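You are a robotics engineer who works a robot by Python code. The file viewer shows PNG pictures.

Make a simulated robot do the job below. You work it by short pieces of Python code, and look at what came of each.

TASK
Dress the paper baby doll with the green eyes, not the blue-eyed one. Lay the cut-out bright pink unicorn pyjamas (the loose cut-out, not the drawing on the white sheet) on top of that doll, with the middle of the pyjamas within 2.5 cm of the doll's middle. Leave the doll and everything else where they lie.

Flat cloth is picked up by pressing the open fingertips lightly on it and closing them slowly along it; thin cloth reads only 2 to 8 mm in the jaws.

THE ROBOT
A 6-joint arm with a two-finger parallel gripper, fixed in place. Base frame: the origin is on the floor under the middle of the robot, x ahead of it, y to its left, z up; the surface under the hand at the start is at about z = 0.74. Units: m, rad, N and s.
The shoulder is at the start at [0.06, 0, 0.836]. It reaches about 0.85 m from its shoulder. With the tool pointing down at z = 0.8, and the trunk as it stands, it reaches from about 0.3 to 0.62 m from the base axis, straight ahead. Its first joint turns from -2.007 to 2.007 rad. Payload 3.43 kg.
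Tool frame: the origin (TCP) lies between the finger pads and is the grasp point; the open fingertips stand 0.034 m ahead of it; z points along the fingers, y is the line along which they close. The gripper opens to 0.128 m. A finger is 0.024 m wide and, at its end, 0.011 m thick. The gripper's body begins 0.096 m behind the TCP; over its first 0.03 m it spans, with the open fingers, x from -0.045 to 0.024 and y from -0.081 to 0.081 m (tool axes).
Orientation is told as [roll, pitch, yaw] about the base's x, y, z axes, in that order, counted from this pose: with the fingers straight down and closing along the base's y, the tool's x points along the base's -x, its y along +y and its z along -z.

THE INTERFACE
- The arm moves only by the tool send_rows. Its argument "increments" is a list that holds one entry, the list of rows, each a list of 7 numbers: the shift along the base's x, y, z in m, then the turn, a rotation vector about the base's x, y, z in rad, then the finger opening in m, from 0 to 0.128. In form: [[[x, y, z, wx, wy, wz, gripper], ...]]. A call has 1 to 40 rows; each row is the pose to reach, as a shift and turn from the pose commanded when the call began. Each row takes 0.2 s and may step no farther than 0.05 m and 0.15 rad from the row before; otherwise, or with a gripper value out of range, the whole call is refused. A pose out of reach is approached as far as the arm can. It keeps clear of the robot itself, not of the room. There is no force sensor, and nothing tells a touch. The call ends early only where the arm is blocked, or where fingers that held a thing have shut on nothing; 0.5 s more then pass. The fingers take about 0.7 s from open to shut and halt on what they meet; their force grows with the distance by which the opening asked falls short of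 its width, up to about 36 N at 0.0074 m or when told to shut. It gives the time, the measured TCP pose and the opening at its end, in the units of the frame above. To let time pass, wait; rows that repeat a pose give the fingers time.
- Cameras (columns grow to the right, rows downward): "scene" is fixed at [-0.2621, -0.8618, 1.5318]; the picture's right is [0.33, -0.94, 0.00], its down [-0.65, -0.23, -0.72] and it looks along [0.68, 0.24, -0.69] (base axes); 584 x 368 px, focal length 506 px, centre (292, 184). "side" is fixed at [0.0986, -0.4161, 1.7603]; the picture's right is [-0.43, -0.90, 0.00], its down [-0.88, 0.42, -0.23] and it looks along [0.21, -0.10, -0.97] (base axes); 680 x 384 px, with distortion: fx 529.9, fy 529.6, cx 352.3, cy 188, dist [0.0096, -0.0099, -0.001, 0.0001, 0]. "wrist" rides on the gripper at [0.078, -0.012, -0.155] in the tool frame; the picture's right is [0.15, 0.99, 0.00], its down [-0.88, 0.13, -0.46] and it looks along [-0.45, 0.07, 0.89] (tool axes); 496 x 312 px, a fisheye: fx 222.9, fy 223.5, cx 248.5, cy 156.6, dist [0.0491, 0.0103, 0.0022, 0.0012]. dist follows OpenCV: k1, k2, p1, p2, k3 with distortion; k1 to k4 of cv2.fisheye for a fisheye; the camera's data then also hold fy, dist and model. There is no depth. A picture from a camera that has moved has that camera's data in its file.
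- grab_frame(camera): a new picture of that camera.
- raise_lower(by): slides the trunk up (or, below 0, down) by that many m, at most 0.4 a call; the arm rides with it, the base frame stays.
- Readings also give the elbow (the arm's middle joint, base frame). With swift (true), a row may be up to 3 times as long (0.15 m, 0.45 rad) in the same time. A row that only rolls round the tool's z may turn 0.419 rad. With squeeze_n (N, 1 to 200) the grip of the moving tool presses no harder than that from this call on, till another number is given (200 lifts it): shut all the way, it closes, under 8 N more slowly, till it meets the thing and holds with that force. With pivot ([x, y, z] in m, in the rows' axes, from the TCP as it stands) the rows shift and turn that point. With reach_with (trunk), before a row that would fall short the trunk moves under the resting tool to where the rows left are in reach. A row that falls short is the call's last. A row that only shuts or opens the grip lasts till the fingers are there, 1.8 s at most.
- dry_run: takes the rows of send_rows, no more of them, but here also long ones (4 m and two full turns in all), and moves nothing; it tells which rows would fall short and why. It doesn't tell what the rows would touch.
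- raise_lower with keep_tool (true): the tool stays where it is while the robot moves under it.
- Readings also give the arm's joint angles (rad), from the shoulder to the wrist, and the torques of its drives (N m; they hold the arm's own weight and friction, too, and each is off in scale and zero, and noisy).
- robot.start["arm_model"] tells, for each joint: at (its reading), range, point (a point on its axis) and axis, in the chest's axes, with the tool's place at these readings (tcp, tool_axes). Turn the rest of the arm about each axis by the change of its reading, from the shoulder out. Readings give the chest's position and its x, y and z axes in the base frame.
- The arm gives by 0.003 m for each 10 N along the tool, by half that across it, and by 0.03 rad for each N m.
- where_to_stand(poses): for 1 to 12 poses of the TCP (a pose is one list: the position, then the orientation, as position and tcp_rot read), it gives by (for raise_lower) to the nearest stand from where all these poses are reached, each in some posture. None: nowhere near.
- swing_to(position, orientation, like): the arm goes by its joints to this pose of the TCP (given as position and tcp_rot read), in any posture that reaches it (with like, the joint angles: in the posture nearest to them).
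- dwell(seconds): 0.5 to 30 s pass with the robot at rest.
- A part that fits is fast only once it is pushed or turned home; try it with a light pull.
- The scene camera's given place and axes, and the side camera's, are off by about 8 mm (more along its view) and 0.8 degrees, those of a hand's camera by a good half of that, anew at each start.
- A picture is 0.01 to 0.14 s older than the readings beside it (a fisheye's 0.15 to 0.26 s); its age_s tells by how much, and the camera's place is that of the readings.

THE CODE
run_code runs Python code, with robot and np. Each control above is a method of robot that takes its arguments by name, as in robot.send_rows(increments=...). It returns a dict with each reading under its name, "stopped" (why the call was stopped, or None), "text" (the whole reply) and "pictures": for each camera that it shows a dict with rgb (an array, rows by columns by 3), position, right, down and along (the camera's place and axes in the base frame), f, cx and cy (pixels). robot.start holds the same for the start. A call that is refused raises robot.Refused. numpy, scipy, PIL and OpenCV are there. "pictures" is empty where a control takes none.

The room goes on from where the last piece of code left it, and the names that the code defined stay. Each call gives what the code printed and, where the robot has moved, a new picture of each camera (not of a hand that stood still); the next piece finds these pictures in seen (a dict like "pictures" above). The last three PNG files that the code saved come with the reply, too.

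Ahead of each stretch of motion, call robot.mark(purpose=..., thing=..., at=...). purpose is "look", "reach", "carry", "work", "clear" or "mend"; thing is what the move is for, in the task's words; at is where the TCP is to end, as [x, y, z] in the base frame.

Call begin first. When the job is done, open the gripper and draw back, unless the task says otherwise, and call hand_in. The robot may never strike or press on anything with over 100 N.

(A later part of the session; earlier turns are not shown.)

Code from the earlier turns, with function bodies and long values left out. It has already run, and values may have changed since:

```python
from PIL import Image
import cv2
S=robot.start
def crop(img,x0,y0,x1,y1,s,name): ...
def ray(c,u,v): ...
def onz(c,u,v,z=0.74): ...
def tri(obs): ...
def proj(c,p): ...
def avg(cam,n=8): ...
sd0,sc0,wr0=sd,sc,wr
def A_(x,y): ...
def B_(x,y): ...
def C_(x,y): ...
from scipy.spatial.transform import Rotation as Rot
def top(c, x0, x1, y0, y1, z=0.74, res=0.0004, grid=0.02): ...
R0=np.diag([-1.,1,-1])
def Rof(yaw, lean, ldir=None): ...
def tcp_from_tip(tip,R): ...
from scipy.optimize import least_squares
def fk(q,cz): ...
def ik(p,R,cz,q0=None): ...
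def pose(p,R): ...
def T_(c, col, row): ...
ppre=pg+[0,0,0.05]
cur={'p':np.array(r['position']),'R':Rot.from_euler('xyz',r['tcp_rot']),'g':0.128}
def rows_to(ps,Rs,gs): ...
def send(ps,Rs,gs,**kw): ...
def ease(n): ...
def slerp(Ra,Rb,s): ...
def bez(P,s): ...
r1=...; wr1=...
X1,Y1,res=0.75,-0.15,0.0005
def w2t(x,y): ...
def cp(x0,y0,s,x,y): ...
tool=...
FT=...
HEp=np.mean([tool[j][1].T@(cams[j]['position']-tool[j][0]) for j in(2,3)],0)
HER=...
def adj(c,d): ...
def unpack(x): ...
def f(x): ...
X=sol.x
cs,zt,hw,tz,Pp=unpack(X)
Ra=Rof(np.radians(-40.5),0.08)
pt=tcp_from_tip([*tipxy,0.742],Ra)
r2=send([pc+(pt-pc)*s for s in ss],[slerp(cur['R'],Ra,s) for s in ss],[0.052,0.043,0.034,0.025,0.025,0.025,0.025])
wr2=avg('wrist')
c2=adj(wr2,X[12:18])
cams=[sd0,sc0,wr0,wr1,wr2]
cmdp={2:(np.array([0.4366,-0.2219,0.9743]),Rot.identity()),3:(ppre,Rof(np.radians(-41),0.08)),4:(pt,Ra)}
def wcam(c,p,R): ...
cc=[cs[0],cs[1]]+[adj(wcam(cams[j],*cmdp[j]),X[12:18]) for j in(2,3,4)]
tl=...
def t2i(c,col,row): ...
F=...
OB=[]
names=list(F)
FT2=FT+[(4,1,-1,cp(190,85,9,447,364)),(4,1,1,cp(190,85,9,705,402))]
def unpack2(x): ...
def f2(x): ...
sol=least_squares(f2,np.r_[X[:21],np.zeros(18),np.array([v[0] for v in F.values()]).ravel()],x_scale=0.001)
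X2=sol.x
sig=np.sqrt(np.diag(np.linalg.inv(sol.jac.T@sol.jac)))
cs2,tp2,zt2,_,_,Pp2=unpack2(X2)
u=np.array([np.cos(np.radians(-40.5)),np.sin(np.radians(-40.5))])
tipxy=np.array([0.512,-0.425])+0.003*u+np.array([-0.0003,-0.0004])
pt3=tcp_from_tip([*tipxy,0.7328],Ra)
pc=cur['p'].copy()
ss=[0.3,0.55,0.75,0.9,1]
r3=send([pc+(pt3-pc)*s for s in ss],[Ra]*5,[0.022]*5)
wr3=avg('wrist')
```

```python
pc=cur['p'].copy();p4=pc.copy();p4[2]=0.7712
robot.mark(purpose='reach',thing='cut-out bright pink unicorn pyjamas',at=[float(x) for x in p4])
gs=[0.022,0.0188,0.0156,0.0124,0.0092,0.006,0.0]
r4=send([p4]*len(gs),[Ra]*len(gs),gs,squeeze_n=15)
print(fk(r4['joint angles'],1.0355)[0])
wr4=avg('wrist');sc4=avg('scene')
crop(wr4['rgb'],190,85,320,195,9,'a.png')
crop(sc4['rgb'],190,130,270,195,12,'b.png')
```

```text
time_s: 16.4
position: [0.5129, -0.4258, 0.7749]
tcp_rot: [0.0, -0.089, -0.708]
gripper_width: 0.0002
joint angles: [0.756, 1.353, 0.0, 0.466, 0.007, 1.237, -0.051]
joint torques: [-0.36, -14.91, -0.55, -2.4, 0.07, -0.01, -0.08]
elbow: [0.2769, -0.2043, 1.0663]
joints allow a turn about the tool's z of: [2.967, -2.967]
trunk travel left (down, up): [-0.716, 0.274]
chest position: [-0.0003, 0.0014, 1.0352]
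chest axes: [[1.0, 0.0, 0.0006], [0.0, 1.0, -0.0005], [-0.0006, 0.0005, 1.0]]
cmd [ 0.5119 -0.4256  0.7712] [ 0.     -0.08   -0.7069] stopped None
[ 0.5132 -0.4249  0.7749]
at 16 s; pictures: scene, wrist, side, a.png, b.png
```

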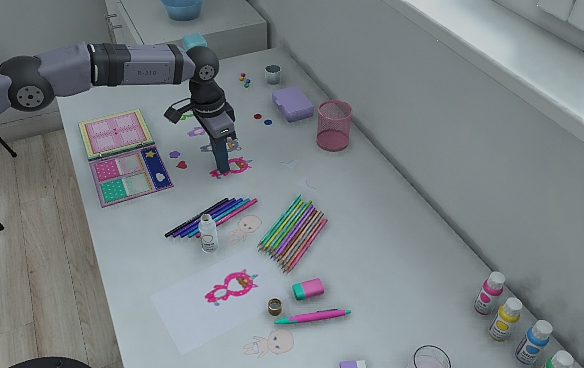

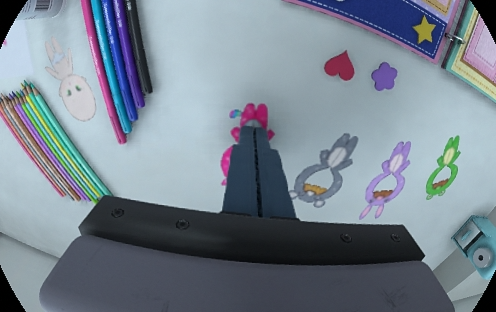

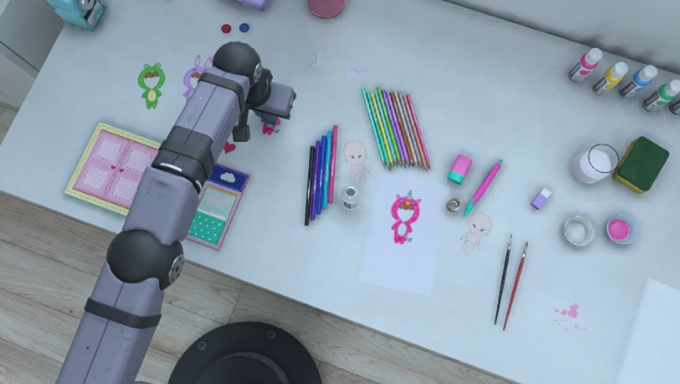

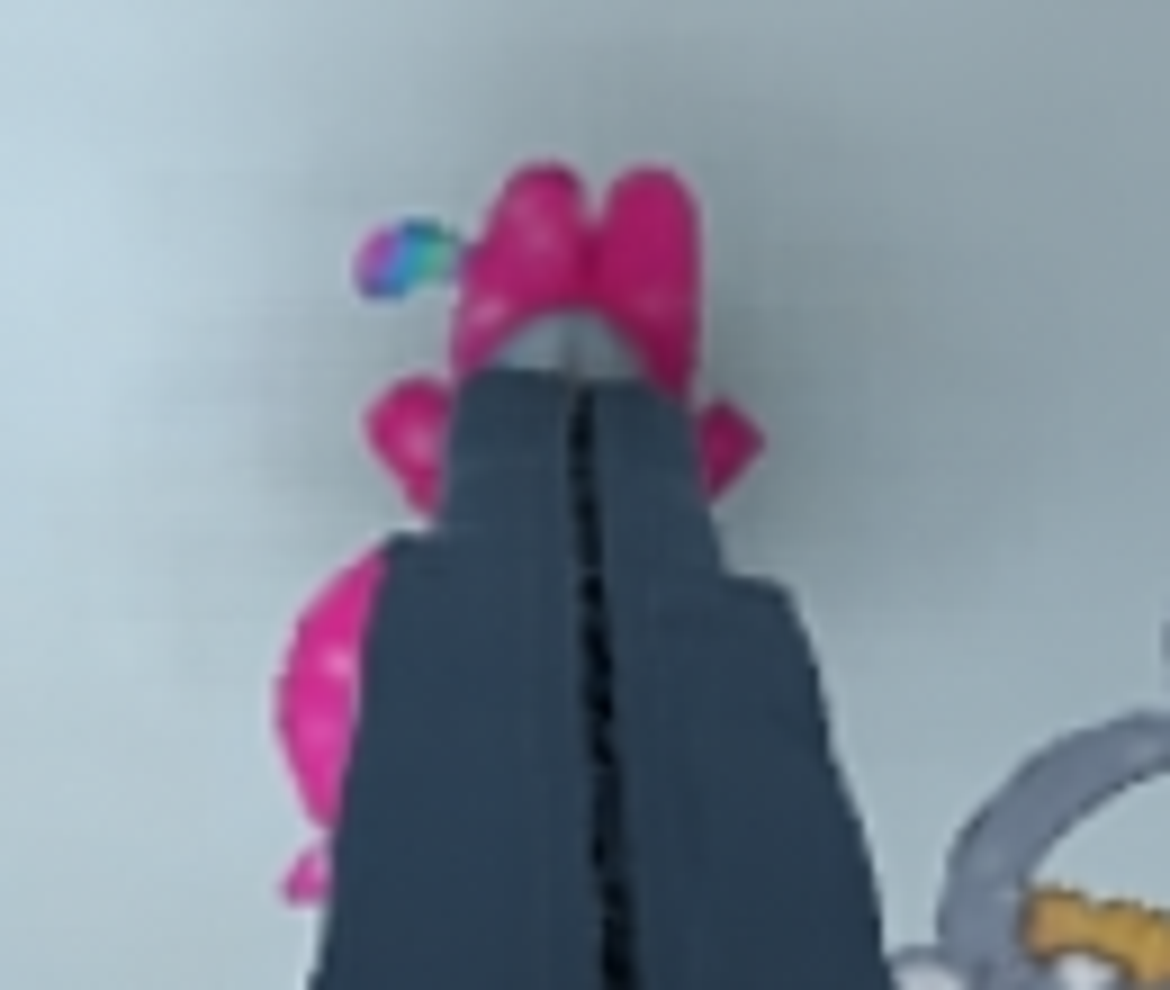

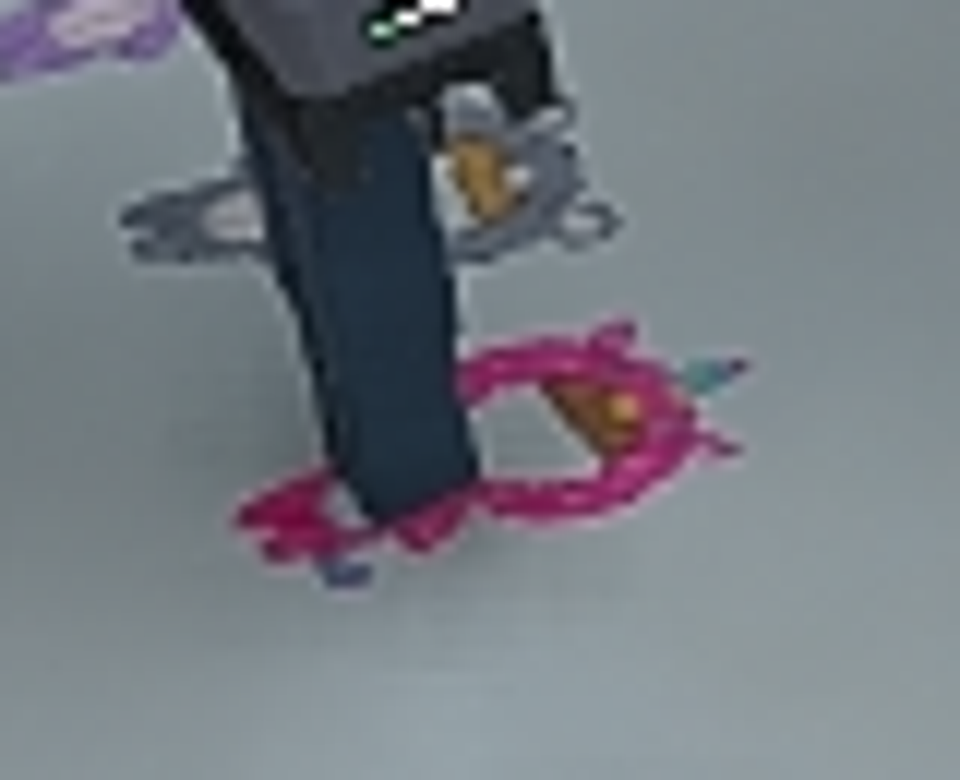

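```python
sd4=avg('side')
def finger_lines(p,R,g,th=0.011,hw=0.012,L=0.02):
    M=R.as_matrix()@R0;out=[]
    for s in(-1,1):
        q=[[hw,s*g/2,.034],[hw,s*(g/2+th),.034],[-hw,s*(g/2+th),.034],[-hw,s*g/2,.034]]
        for i in range(4):
            out.append([p+M@q[i],p+M@q[(i+1)%4]]);out.append([p+M@q[i],p+M@(np.array(q[i])-[0,0,L])])
    return out
def overlay(c,rgb,lines,x0,y0,x1,y1,s):
    im=np.array(Image.fromarray(rgb[y0:y1,x0:x1]).resize(((x1-x0)*s,(y1-y0)*s),Image.BICUBIC))
    for l in lines:
        uv=(proj(c,np.array(l))-[x0,y0]+.5)*s-.5
        cv2.line(im,tuple(int(v) for v in uv[0]),tuple(int(v) for v in uv[1]),(255,255,0),1)
    return im
pp=np.array([0.5129,-0.4254,0.7747]);RR=Rot.from_euler('xyz',[0,-0.087,-0.708])
L=finger_lines(pp,RR,0.0002)
Image.fromarray(overlay(cs2[1],sc4['rgb'],L,200,145,260,190,18)).save('a.png')
Image.fromarray(overlay(cs2[0],sd4['rgb'],L,245,95,305,145,16)).save('b.png')
c4=adj(wcam(wr4,pp,RR),X2[12:18])
Image.fromarray(overlay(c4,wr4['rgb'],L,210,95,300,175,11)).save('c.png')
for n,k in enumerate(names):
    print(k,tri([(cs2[j],*uv) for m,j,uv in OB if m==n])[0])
```

```text
legs [ 0.4928 -0.4115  0.7331]
fringe [ 0.5547 -0.4575  0.7327]
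heart [ 0.4957 -0.3292  0.7341]
flower [ 0.5247 -0.2918  0.7339]
eyes [ 0.3687 -0.5513  0.733 ]
nappy [ 0.3366 -0.5427  0.7331]
greybelly [ 0.5747 -0.3575  0.7329]
lilbelly [ 0.6282 -0.3055  0.7331]
lilfr [ 0.6722 -0.3319  0.7327]
greenbelly [ 0.6687 -0.2283  0.7334]
dfr [ 0.2386 -0.5984  0.7327]
at 16 s; pictures: a.png, b.png, c.png
```

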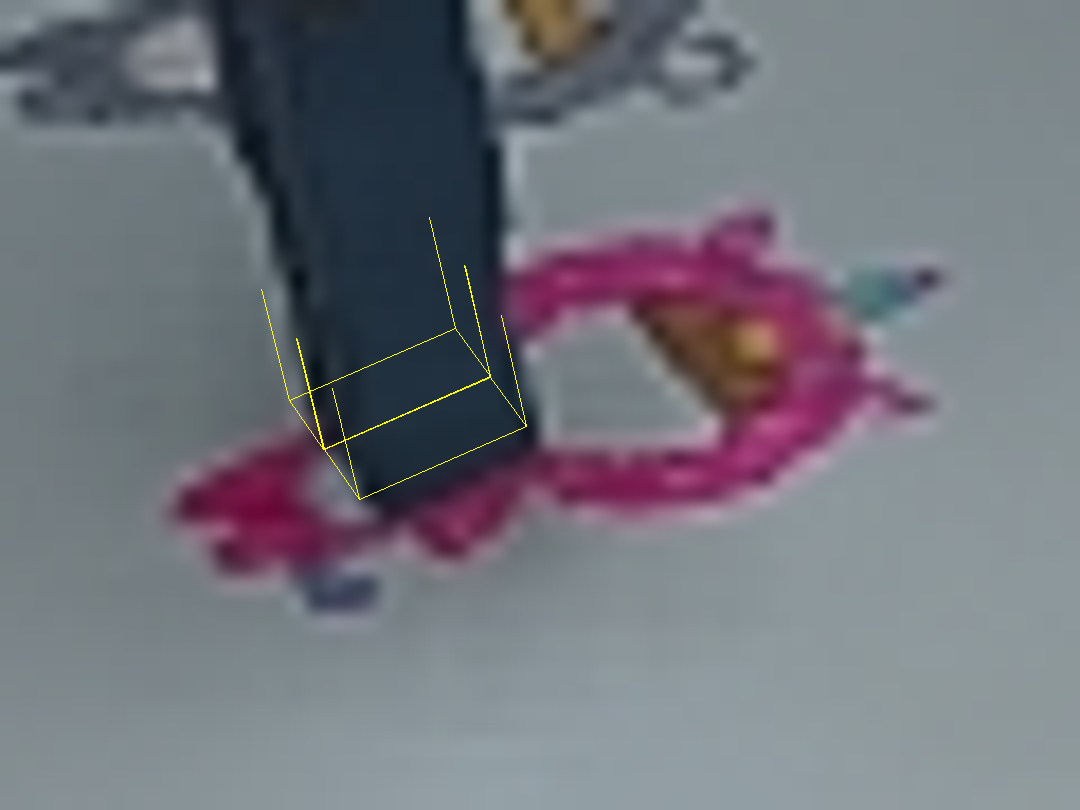

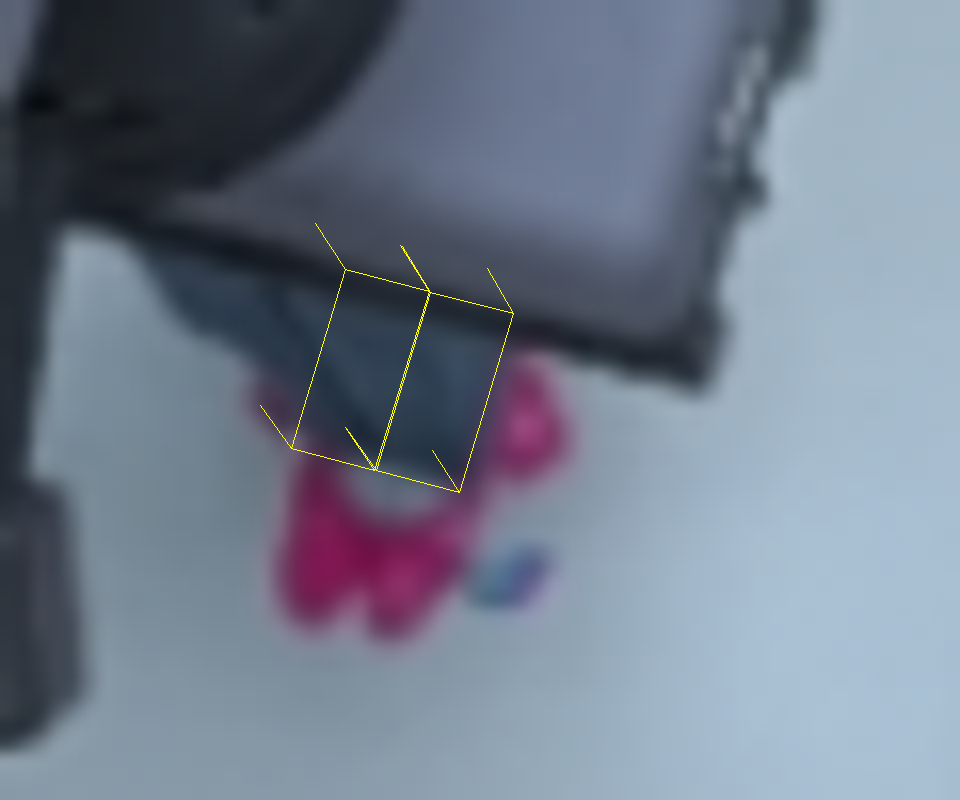

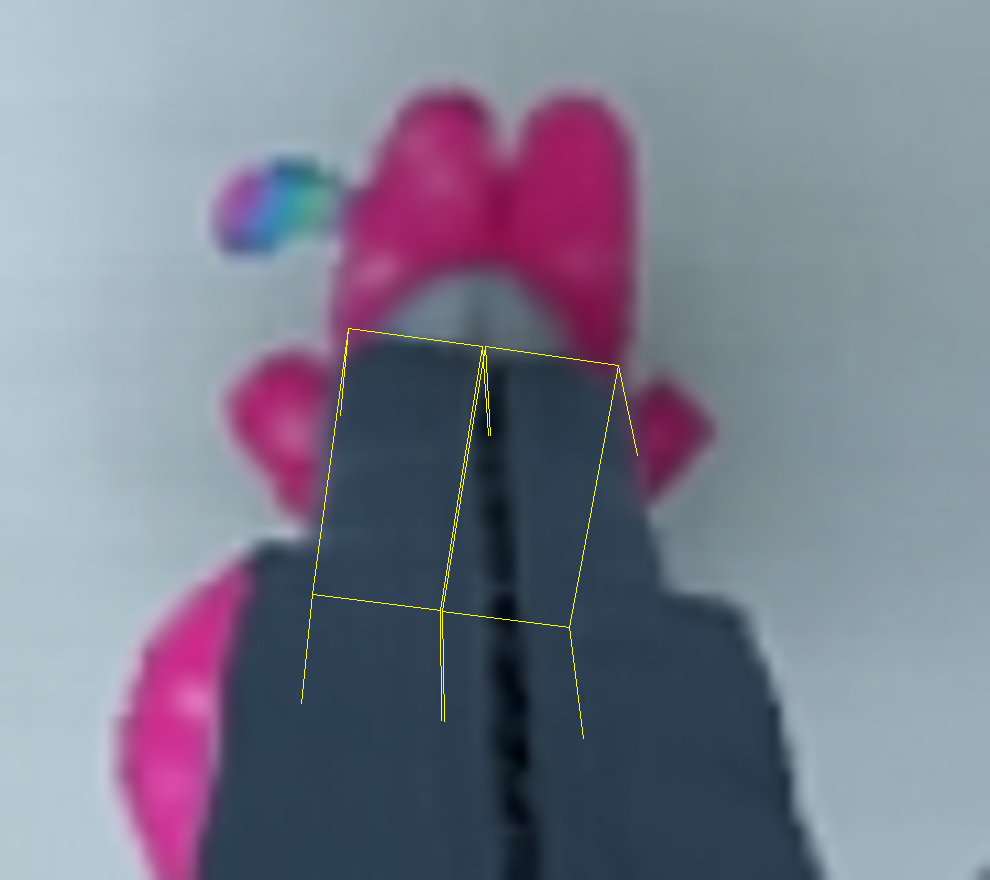

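```python
def topf(c,rgb,ctr,yaw,z,half=(0.065,0.04),res=0.00015):
    u=np.array([np.cos(yaw),np.sin(yaw)]);v=np.array([-u[1],u[0]])
    a=np.arange(half[0],-half[0],-res);b=np.arange(half[1],-half[1],-res)
    A,B=np.meshgrid(a,b,indexing='ij');W=np.array(ctr)+A.reshape(-1,1)*u+B.reshape(-1,1)*v
    uv=proj(c,np.c_[W,np.full(len(W),z)]).astype(np.float32)
    im=cv2.remap(rgb,uv[:,0].reshape(A.shape),uv[:,1].reshape(A.shape),cv2.INTER_CUBIC)
    for x in np.arange(-.2,.2,.01):
        for y in np.arange(-.2,.2,.01):
            cv2.drawMarker(im,(int(round((half[1]-y)/res)),int(round((half[0]-x)/res))),(0,0,0),0,12 if abs(x)+abs(y)<1e-6 else 4)
    return im
ya=np.radians(-40.5);ctr=(0.529,-0.440)
Image.fromarray(np.hstack([topf(cs2[1],sc0['rgb'],ctr,ya,zt2),topf(cs2[1],sc4['rgb'],ctr,ya,zt2)])).save('a.png')
c3=adj(wcam(wr3,np.array([0.5122,-0.4250,0.7743]),Rot.from_euler('xyz',r3['tcp_rot'])),X2[12:18])
Image.fromarray(np.hstack([topf(c,w['rgb'],ctr,ya,zt2,res=0.0002) for c,w in((cs2[3],wr1),(cs2[4],wr2),(c3,wr3),(c4,wr4))])).save('b.png')
```

```text
at 16 s; pictures: a.png, b.png
```

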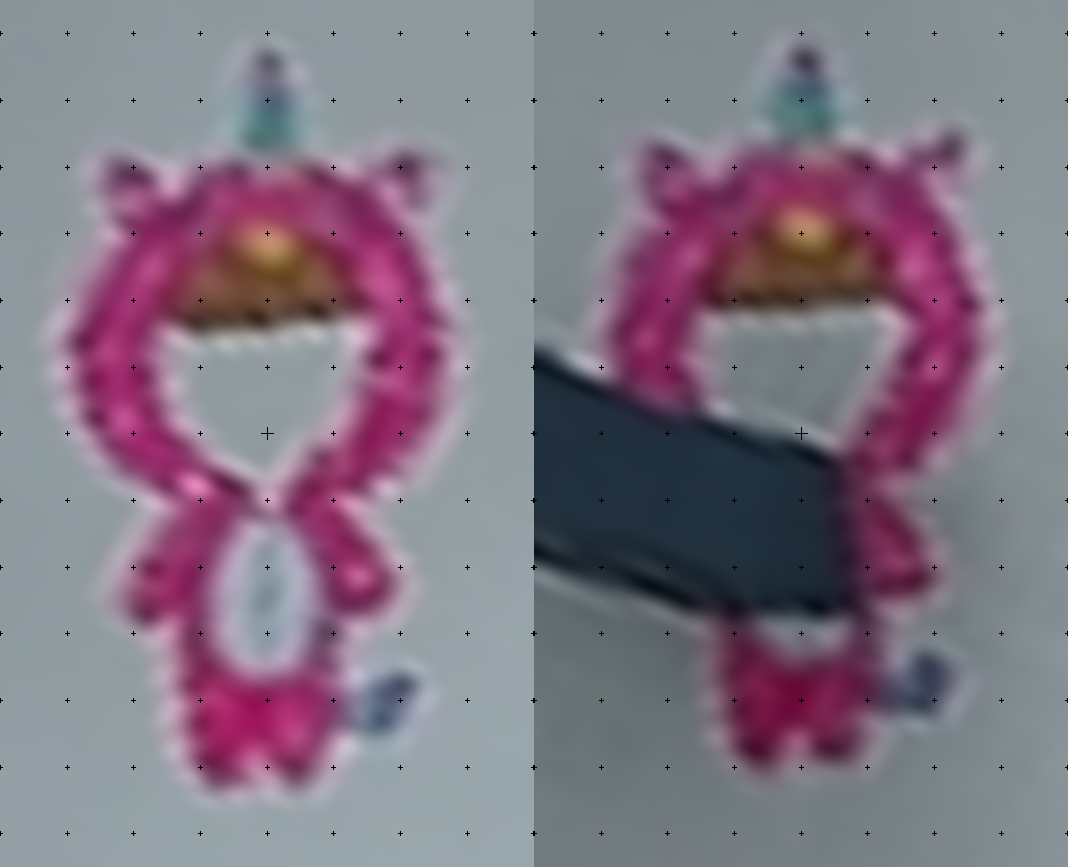

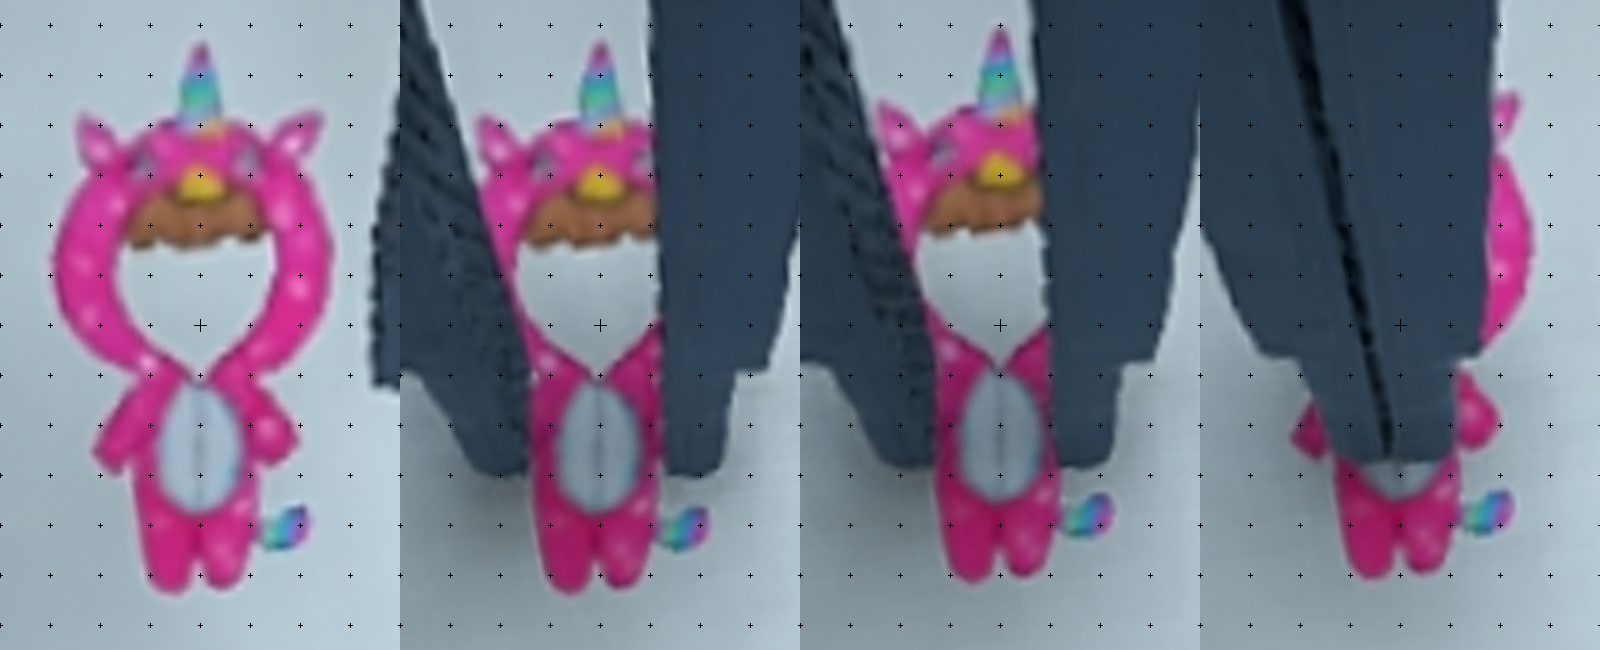

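```python
Ru=Rof(ya,0.0)
tip_a=np.array([*tipxy,0.7712-0.034*np.cos(0.08)]);tipxy2=tipxy-0.035*u
tip_b=np.array([*tipxy2,0.7718-0.034])
robot.mark(purpose='mend',thing='cut-out bright pink unicorn pyjamas',at=[float(x) for x in tcp_from_tip(tip_b,Ru)])
ss=ease(7);Rs=[slerp(Ra,Ru,s) for s in ss];ps=[tcp_from_tip(tip_a+(tip_b-tip_a)*s,R) for s,R in zip(ss,Rs)]
print(robot.dry_run(increments=[rows_to(ps,Rs,[0]*7)])['text'])
r5=send(ps,Rs,[0.0]*7)
print(fk(r5['joint angles'],1.0355)[0])
wr5=avg('wrist');sc5=avg('scene')
crop(wr5['rgb'],190,85,320,195,9,'a.png')
crop(sc5['rgb'],180,135,260,200,12,'b.png')
```

```text
every row is in reach
time_s: 18.2
position: [0.4876, -0.4038, 0.7758]
tcp_rot: [0.002, -0.004, -0.707]
gripper_width: 0.0
joint angles: [0.757, 1.234, 0.0, 0.698, 0.002, 1.206, -0.049]
joint torques: [-0.1, -16.57, -0.35, -2.73, 0.04, 0.2, -0.09]
elbow: [0.2716, -0.2015, 1.0997]
joints allow a turn about the tool's z of: [2.967, -2.967]
trunk travel left (down, up): [-0.716, 0.274]
chest position: [0.0, 0.0008, 1.0348]
chest axes: [[1.0, 0.0, 0.0002], [0.0, 1.0, -0.0002], [-0.0002, 0.0002, 1.0]]
cmd [ 0.4874 -0.4046  0.7718] [ 0.      0.     -0.7069] stopped None
[ 0.4881 -0.4038  0.7752]
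at 18 s; pictures: scene, wrist, side, a.png, b.png
```

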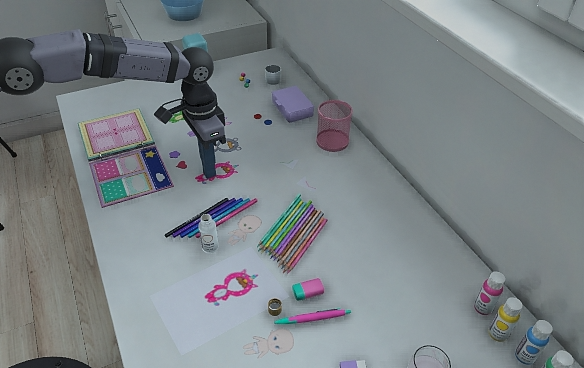

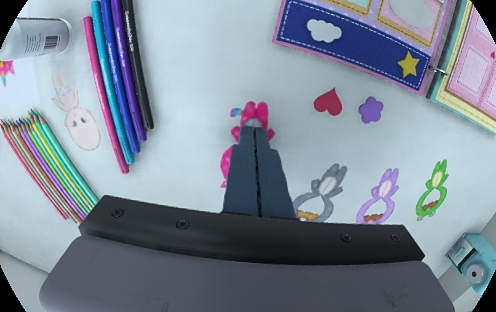

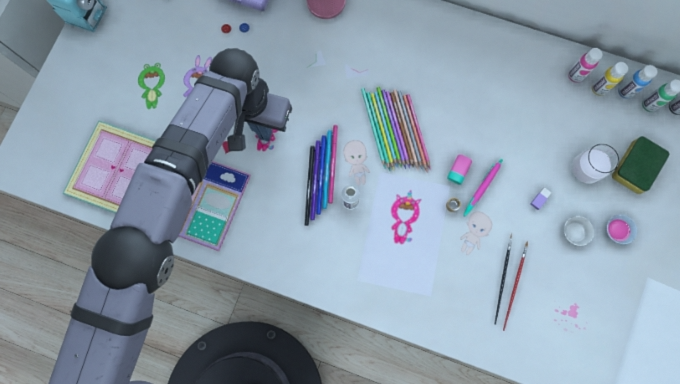

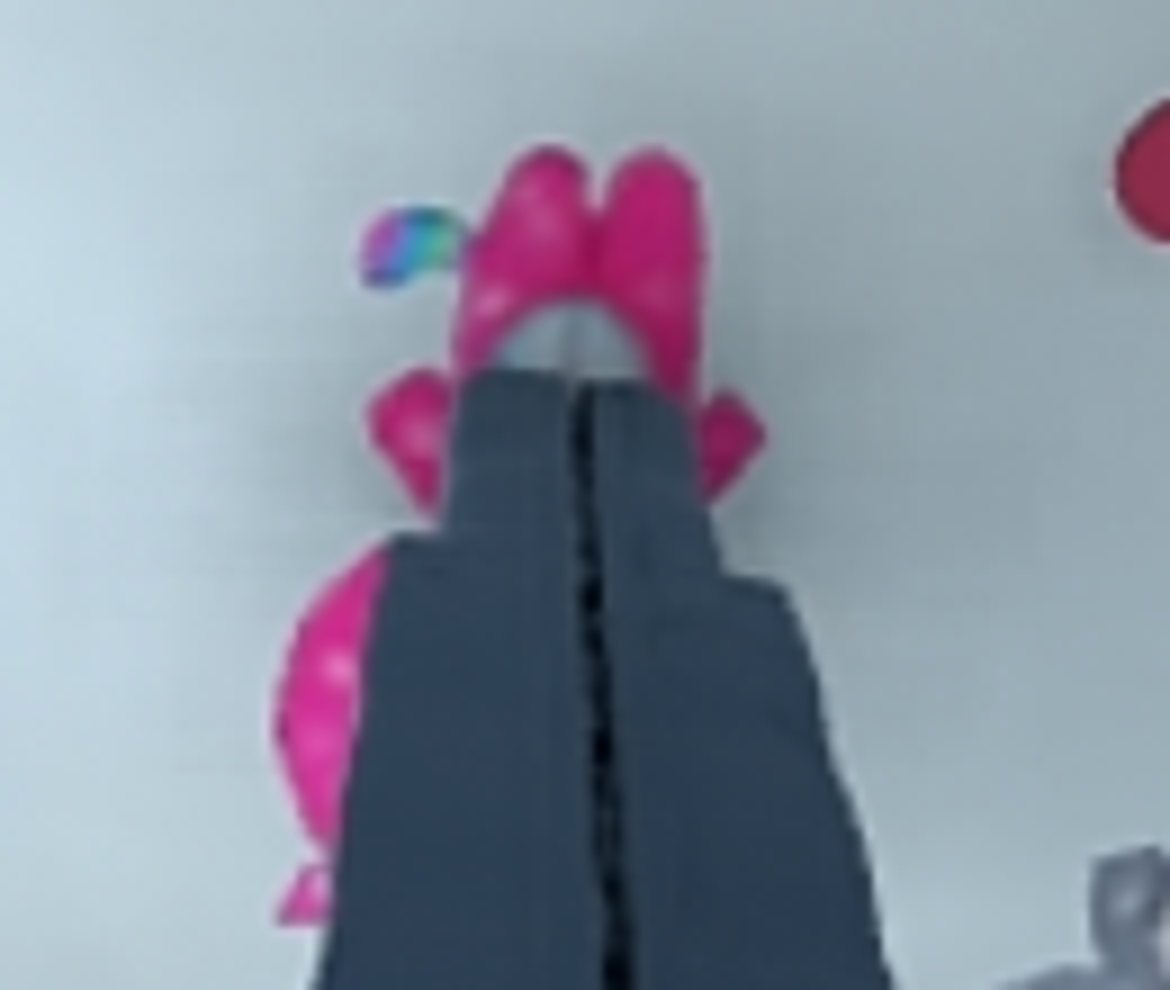

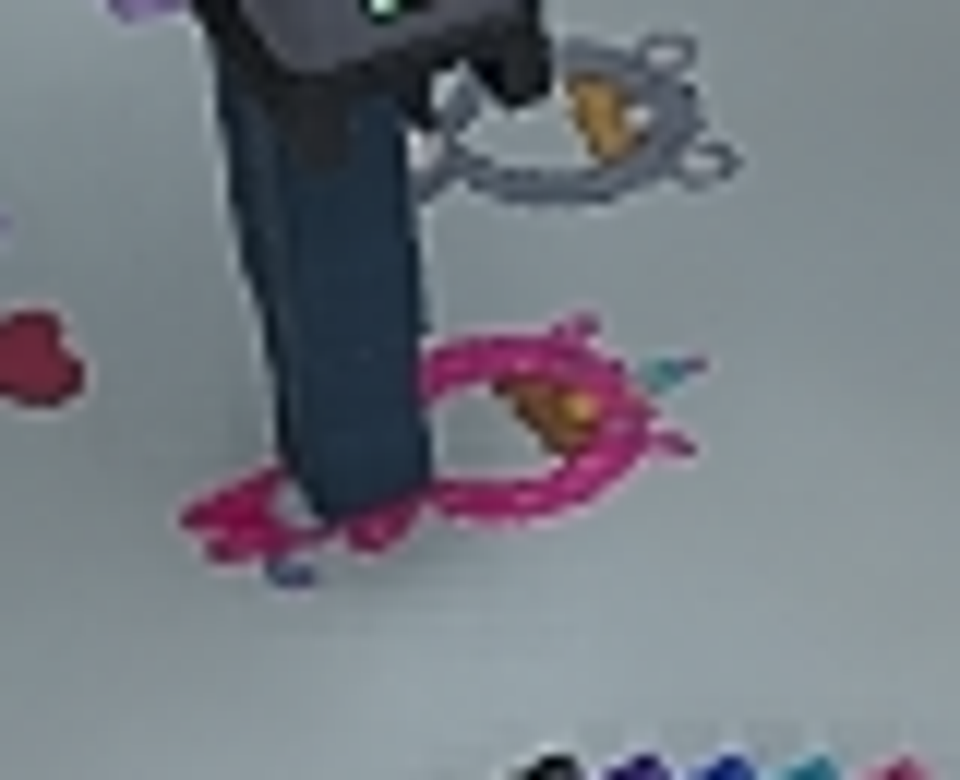

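```python
pc=cur['p'].copy()
def Z(z,p=None):
    p=(pc if p is None else p).copy();p[2]=z;return p
robot.mark(purpose='mend',thing='cut-out bright pink unicorn pyjamas',at=[float(x) for x in Z(0.7722)])
zs=[0.776,0.779,0.7805,0.780,0.778,0.7755,0.7735,0.7722];gs=[0,0,0.03,0.06,0.06,0.06,0.06,0.06]
r6=send([Z(z) for z in zs],[Ru]*len(zs),gs)
print(fk(r6['joint angles'],1.0355)[0])
wr6=avg('wrist');sc6=avg('scene')
crop(wr6['rgb'],190,85,320,195,9,'a.png')
crop(sc6['rgb'],180,135,260,200,12,'b.png')
# relative pose between two wrist frames from table features
def relpose(wa,wb,pa,Ra_,z=0.735,boxes=None):
    ga=cv2.cvtColor(wa['rgb'],cv2.COLOR_RGB2GRAY);gb=cv2.cvtColor(wb['rgb'],cv2.COLOR_RGB2GRAY)
    m=np.zeros_like(ga);m[10:185,25:165]=255;m[10:205,350:470]=255;m[5:120,280:350]=255
    pts=cv2.goodFeaturesToTrack(ga,200,0.03,5,mask=m,blockSize=5)
    q,st,er=cv2.calcOpticalFlowPyrLK(ga,gb,pts,None,winSize=(15,15),maxLevel=2,criteria=(3,50,0.001))
    pts=pts[st==1];q=q[st==1]
    ca=adj(wcam(wa,pa,Ra_),X2[12:18]);W=np.array([onz(ca,*p,z) for p in pts])
    def f(x): return (proj(adj(wcam(wa,pa+x[:3],Rot.from_rotvec(x[3:])*Ra_),X2[12:18]),W)-q).ravel()
    s=least_squares(f,np.zeros(6),x_scale=.001,loss='soft_l1',f_scale=0.1)
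    return s.x[:3]*1000,(Ra_.inv().apply(s.x[3:])),np.median(abs(s.fun)),len(W)
print(relpose(wr5,wr6,Z(0.775),Ru))
```

```text
time_s: 20.4
position: [0.4888, -0.4026, 0.775]
tcp_rot: [0.002, -0.002, -0.707]
gripper_width: 0.06
joint angles: [0.757, 1.237, 0.0, 0.693, 0.002, 1.21, -0.049]
joint torques: [-0.91, -17.6, -0.47, -3.46, 0.04, 0.09, -0.01]
elbow: [0.2735, -0.2022, 1.0996]
joints allow a turn about the tool's z of: [2.967, -2.967]
trunk travel left (down, up): [-0.716, 0.274]
chest position: [0.0001, 0.0006, 1.0349]
chest axes: [[1.0, 0.0, 0.0001], [0.0, 1.0, 0.0], [-0.0001, 0.0, 1.0]]
cmd [ 0.4874 -0.4046  0.7722] [ 0.      0.     -0.7069] stopped None
[ 0.488  -0.4037  0.7749]
(array([-0.8497,  0.7212, -0.7125]), array([ 0.0001,  0.0045, -0.0002]), np.float64(0.04823289411901044), 200)
at 20 s; pictures: scene, wrist, side, a.png, b.png
```

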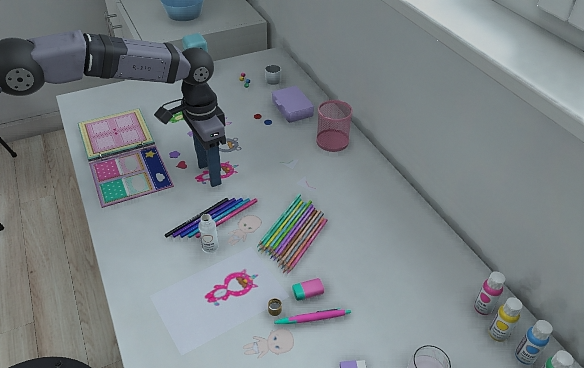

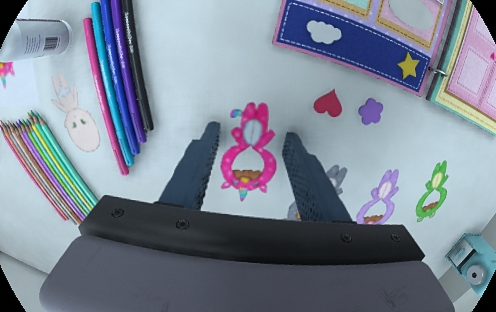

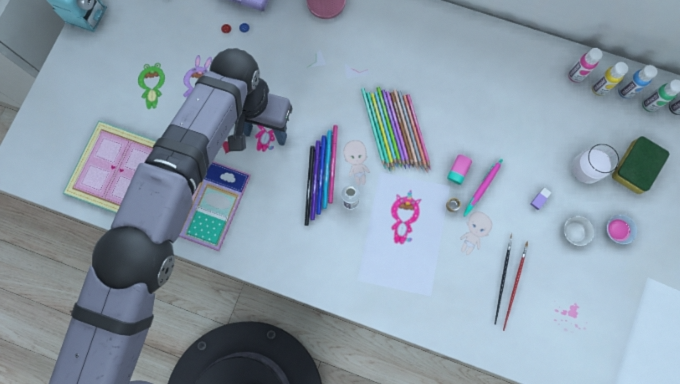

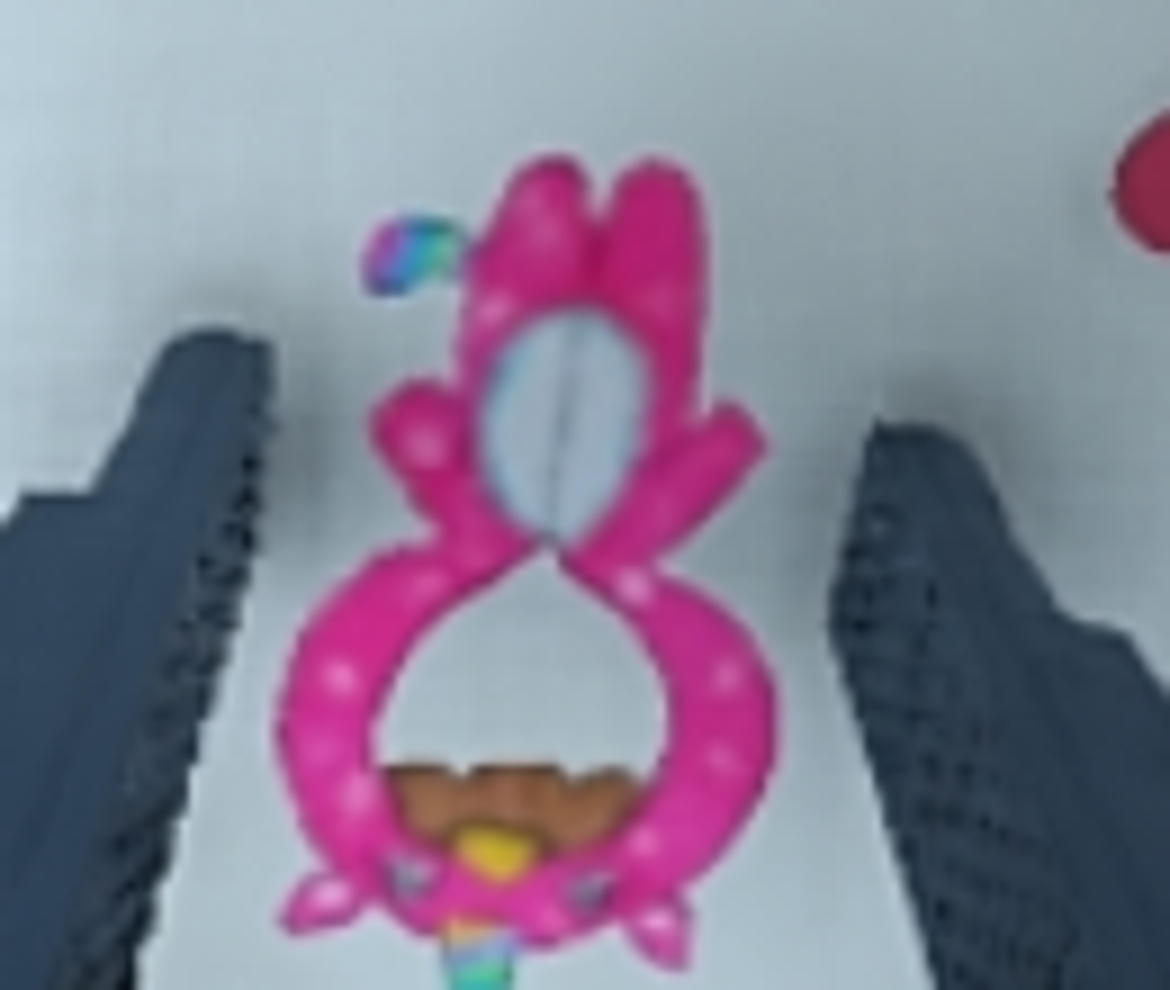

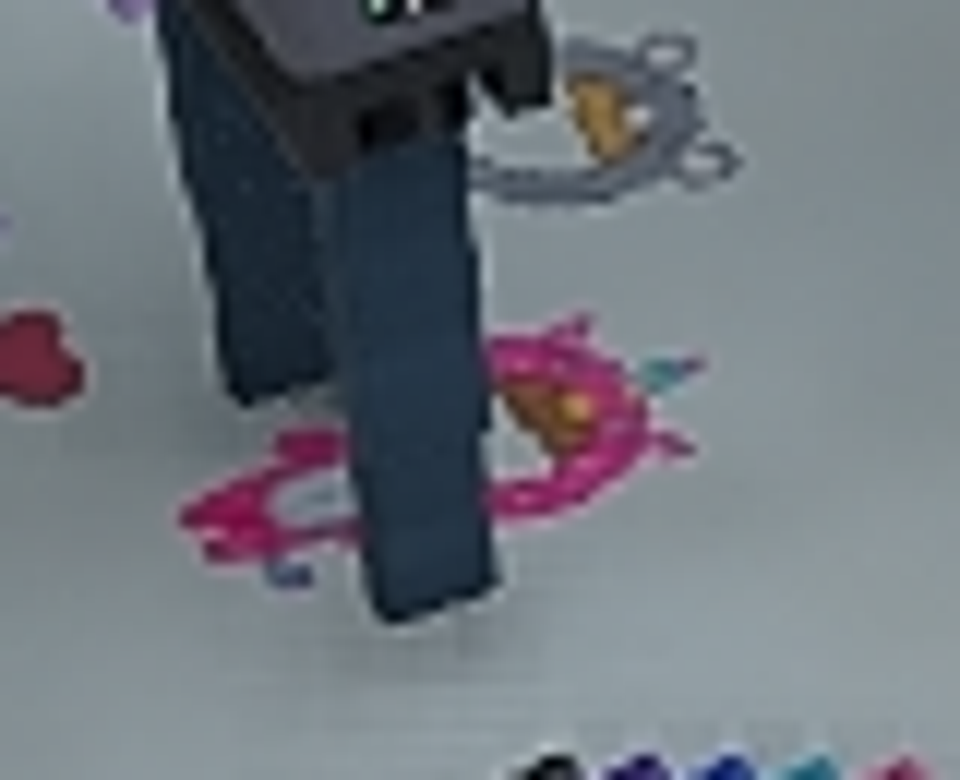

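```python
robot.mark(purpose='reach',thing='cut-out bright pink unicorn pyjamas',at=[float(x) for x in Z(0.7722)])
gs=[0.052,0.045,0.039,0.033]
r7=send([Z(0.7722)]*len(gs),[Ru]*len(gs),gs,squeeze_n=4)
wr7=avg('wrist');sc7=avg('scene')
crop(wr7['rgb'],190,85,320,205,8,'a.png')
crop(sc7['rgb'],180,135,260,200,12,'b.png')
print(relpose(wr6,wr7,Z(0.7743),Ru))
```

```text
time_s: 22.5
position: [0.4884, -0.4021, 0.7749]
tcp_rot: [0.0, -0.002, -0.707]
gripper_width: 0.0312
joint angles: [0.756, 1.234, 0.0, 0.702, 0.0, 1.204, -0.049]
joint torques: [-0.19, -17.0, -0.28, -2.93, 0.03, 0.17, -0.09]
elbow: [0.2717, -0.2021, 1.1003]
joints allow a turn about the tool's z of: [2.967, -2.967]
trunk travel left (down, up): [-0.716, 0.274]
chest position: [0.0, 0.0008, 1.0349]
chest axes: [[1.0, 0.0, 0.0002], [0.0, 1.0, -0.0002], [-0.0002, 0.0002, 1.0]]
cmd [ 0.4874 -0.4046  0.7722] [ 0.      0.     -0.7069] stopped None
(array([-0.4708,  0.2755, -0.4123]), array([-0.0009, -0.0007,  0.0001]), np.float64(0.06529711471490884), 200)
at 23 s; pictures: scene, wrist, side, a.png, b.png
```

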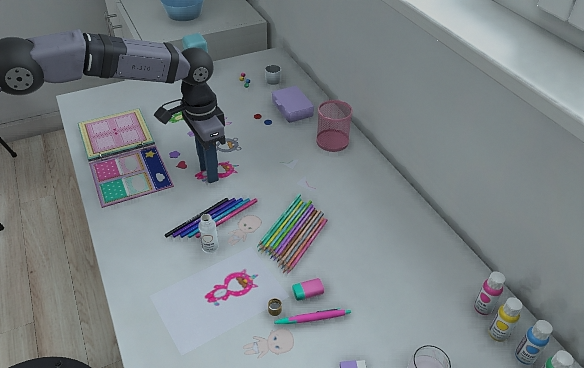

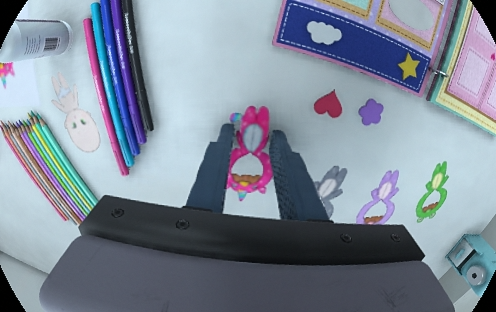

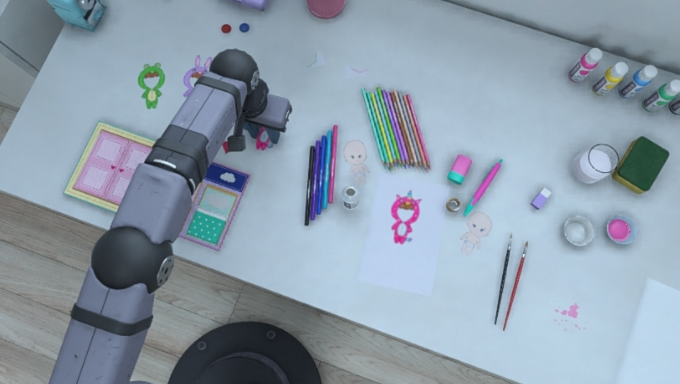

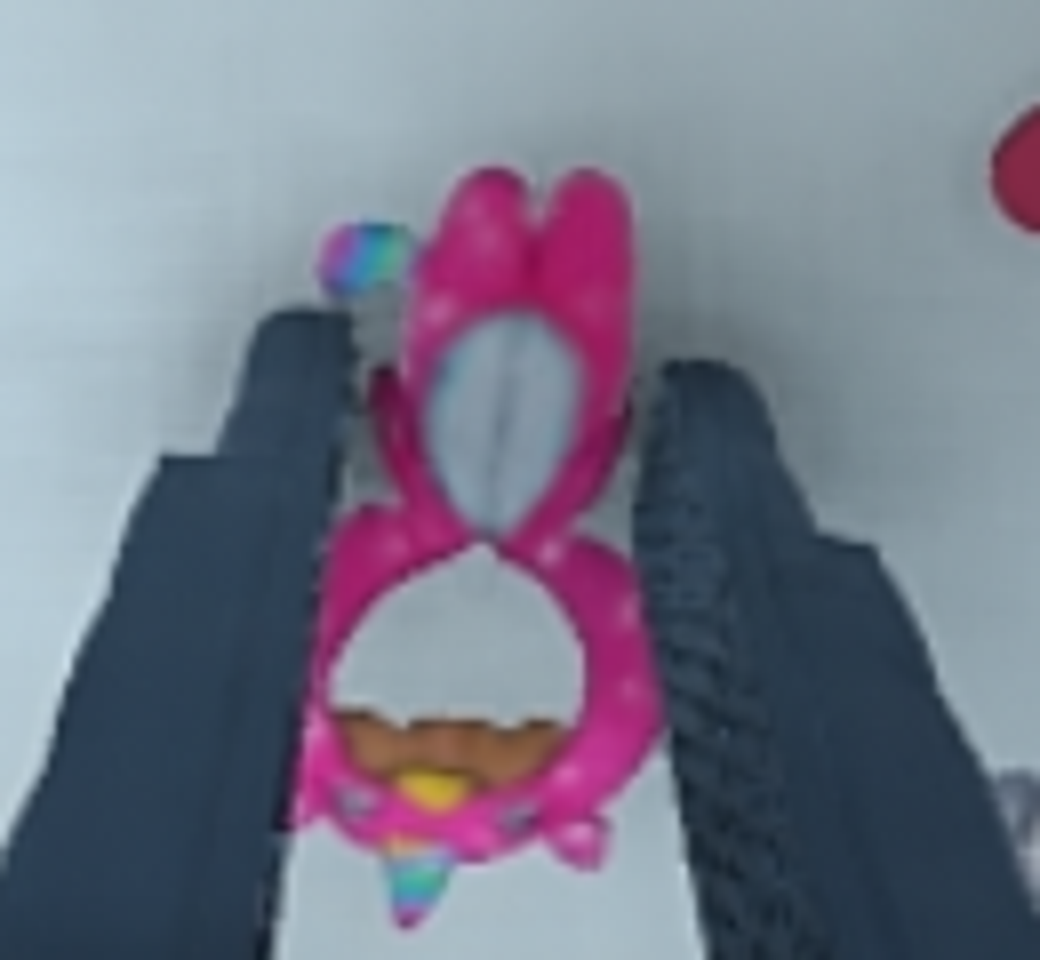

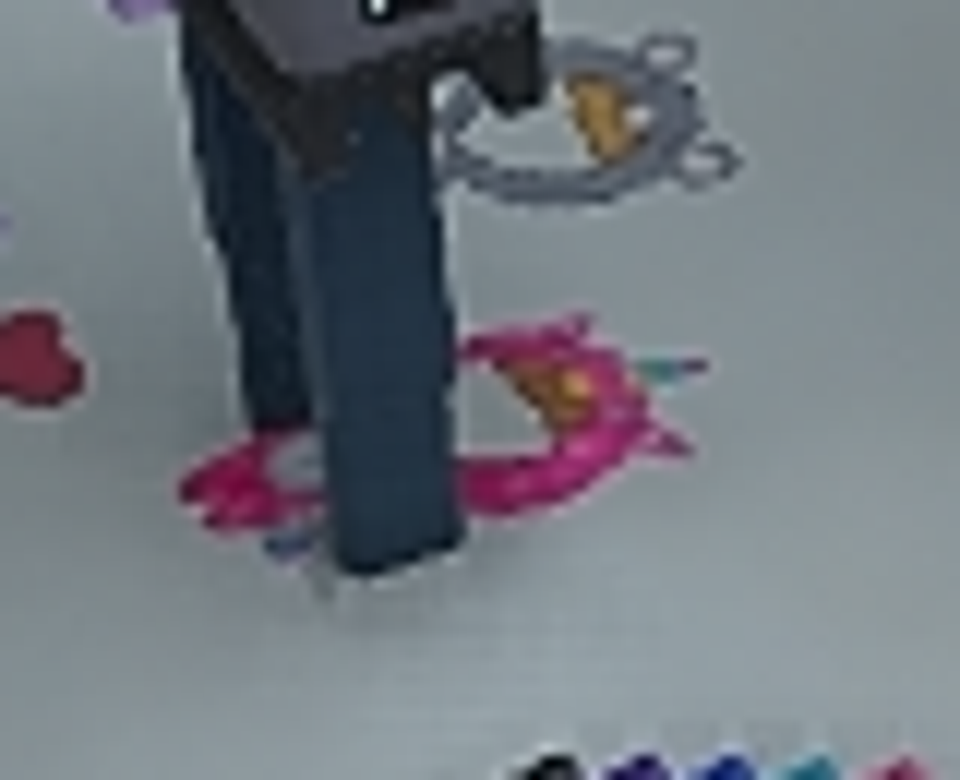

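```python
gs=[0.026,0.019]
r8=send([Z(0.7722)]*len(gs),[Ru]*len(gs),gs)
wr8=avg('wrist');sc8=avg('scene');sd8=avg('side')
crop(wr8['rgb'],190,85,320,205,8,'a.png')
crop(sc8['rgb'],180,135,260,200,12,'b.png')
crop(sd8['rgb'],235,105,300,165,14,'c.png')
```

```text
time_s: 23.9
position: [0.4884, -0.4023, 0.7749]
tcp_rot: [-0.001, 0.0, -0.709]
gripper_width: 0.0176
joint angles: [0.756, 1.241, 0.0, 0.689, 0.0, 1.213, -0.047]
joint torques: [-1.16, -17.33, -0.25, -2.94, 0.36, -0.15, -0.08]
elbow: [0.2716, -0.2012, 1.0993]
joints allow a turn about the tool's z of: [2.967, -2.967]
trunk travel left (down, up): [-0.716, 0.274]
chest position: [-0.0002, 0.0007, 1.0349]
chest axes: [[1.0, 0.0, 0.0004], [0.0, 1.0, -0.0001], [-0.0004, 0.0001, 1.0]]
cmd [ 0.4874 -0.4046  0.7722] [ 0.      0.     -0.7069] stopped None
at 24 s; pictures: scene, wrist, side, a.png, b.png, c.png
```

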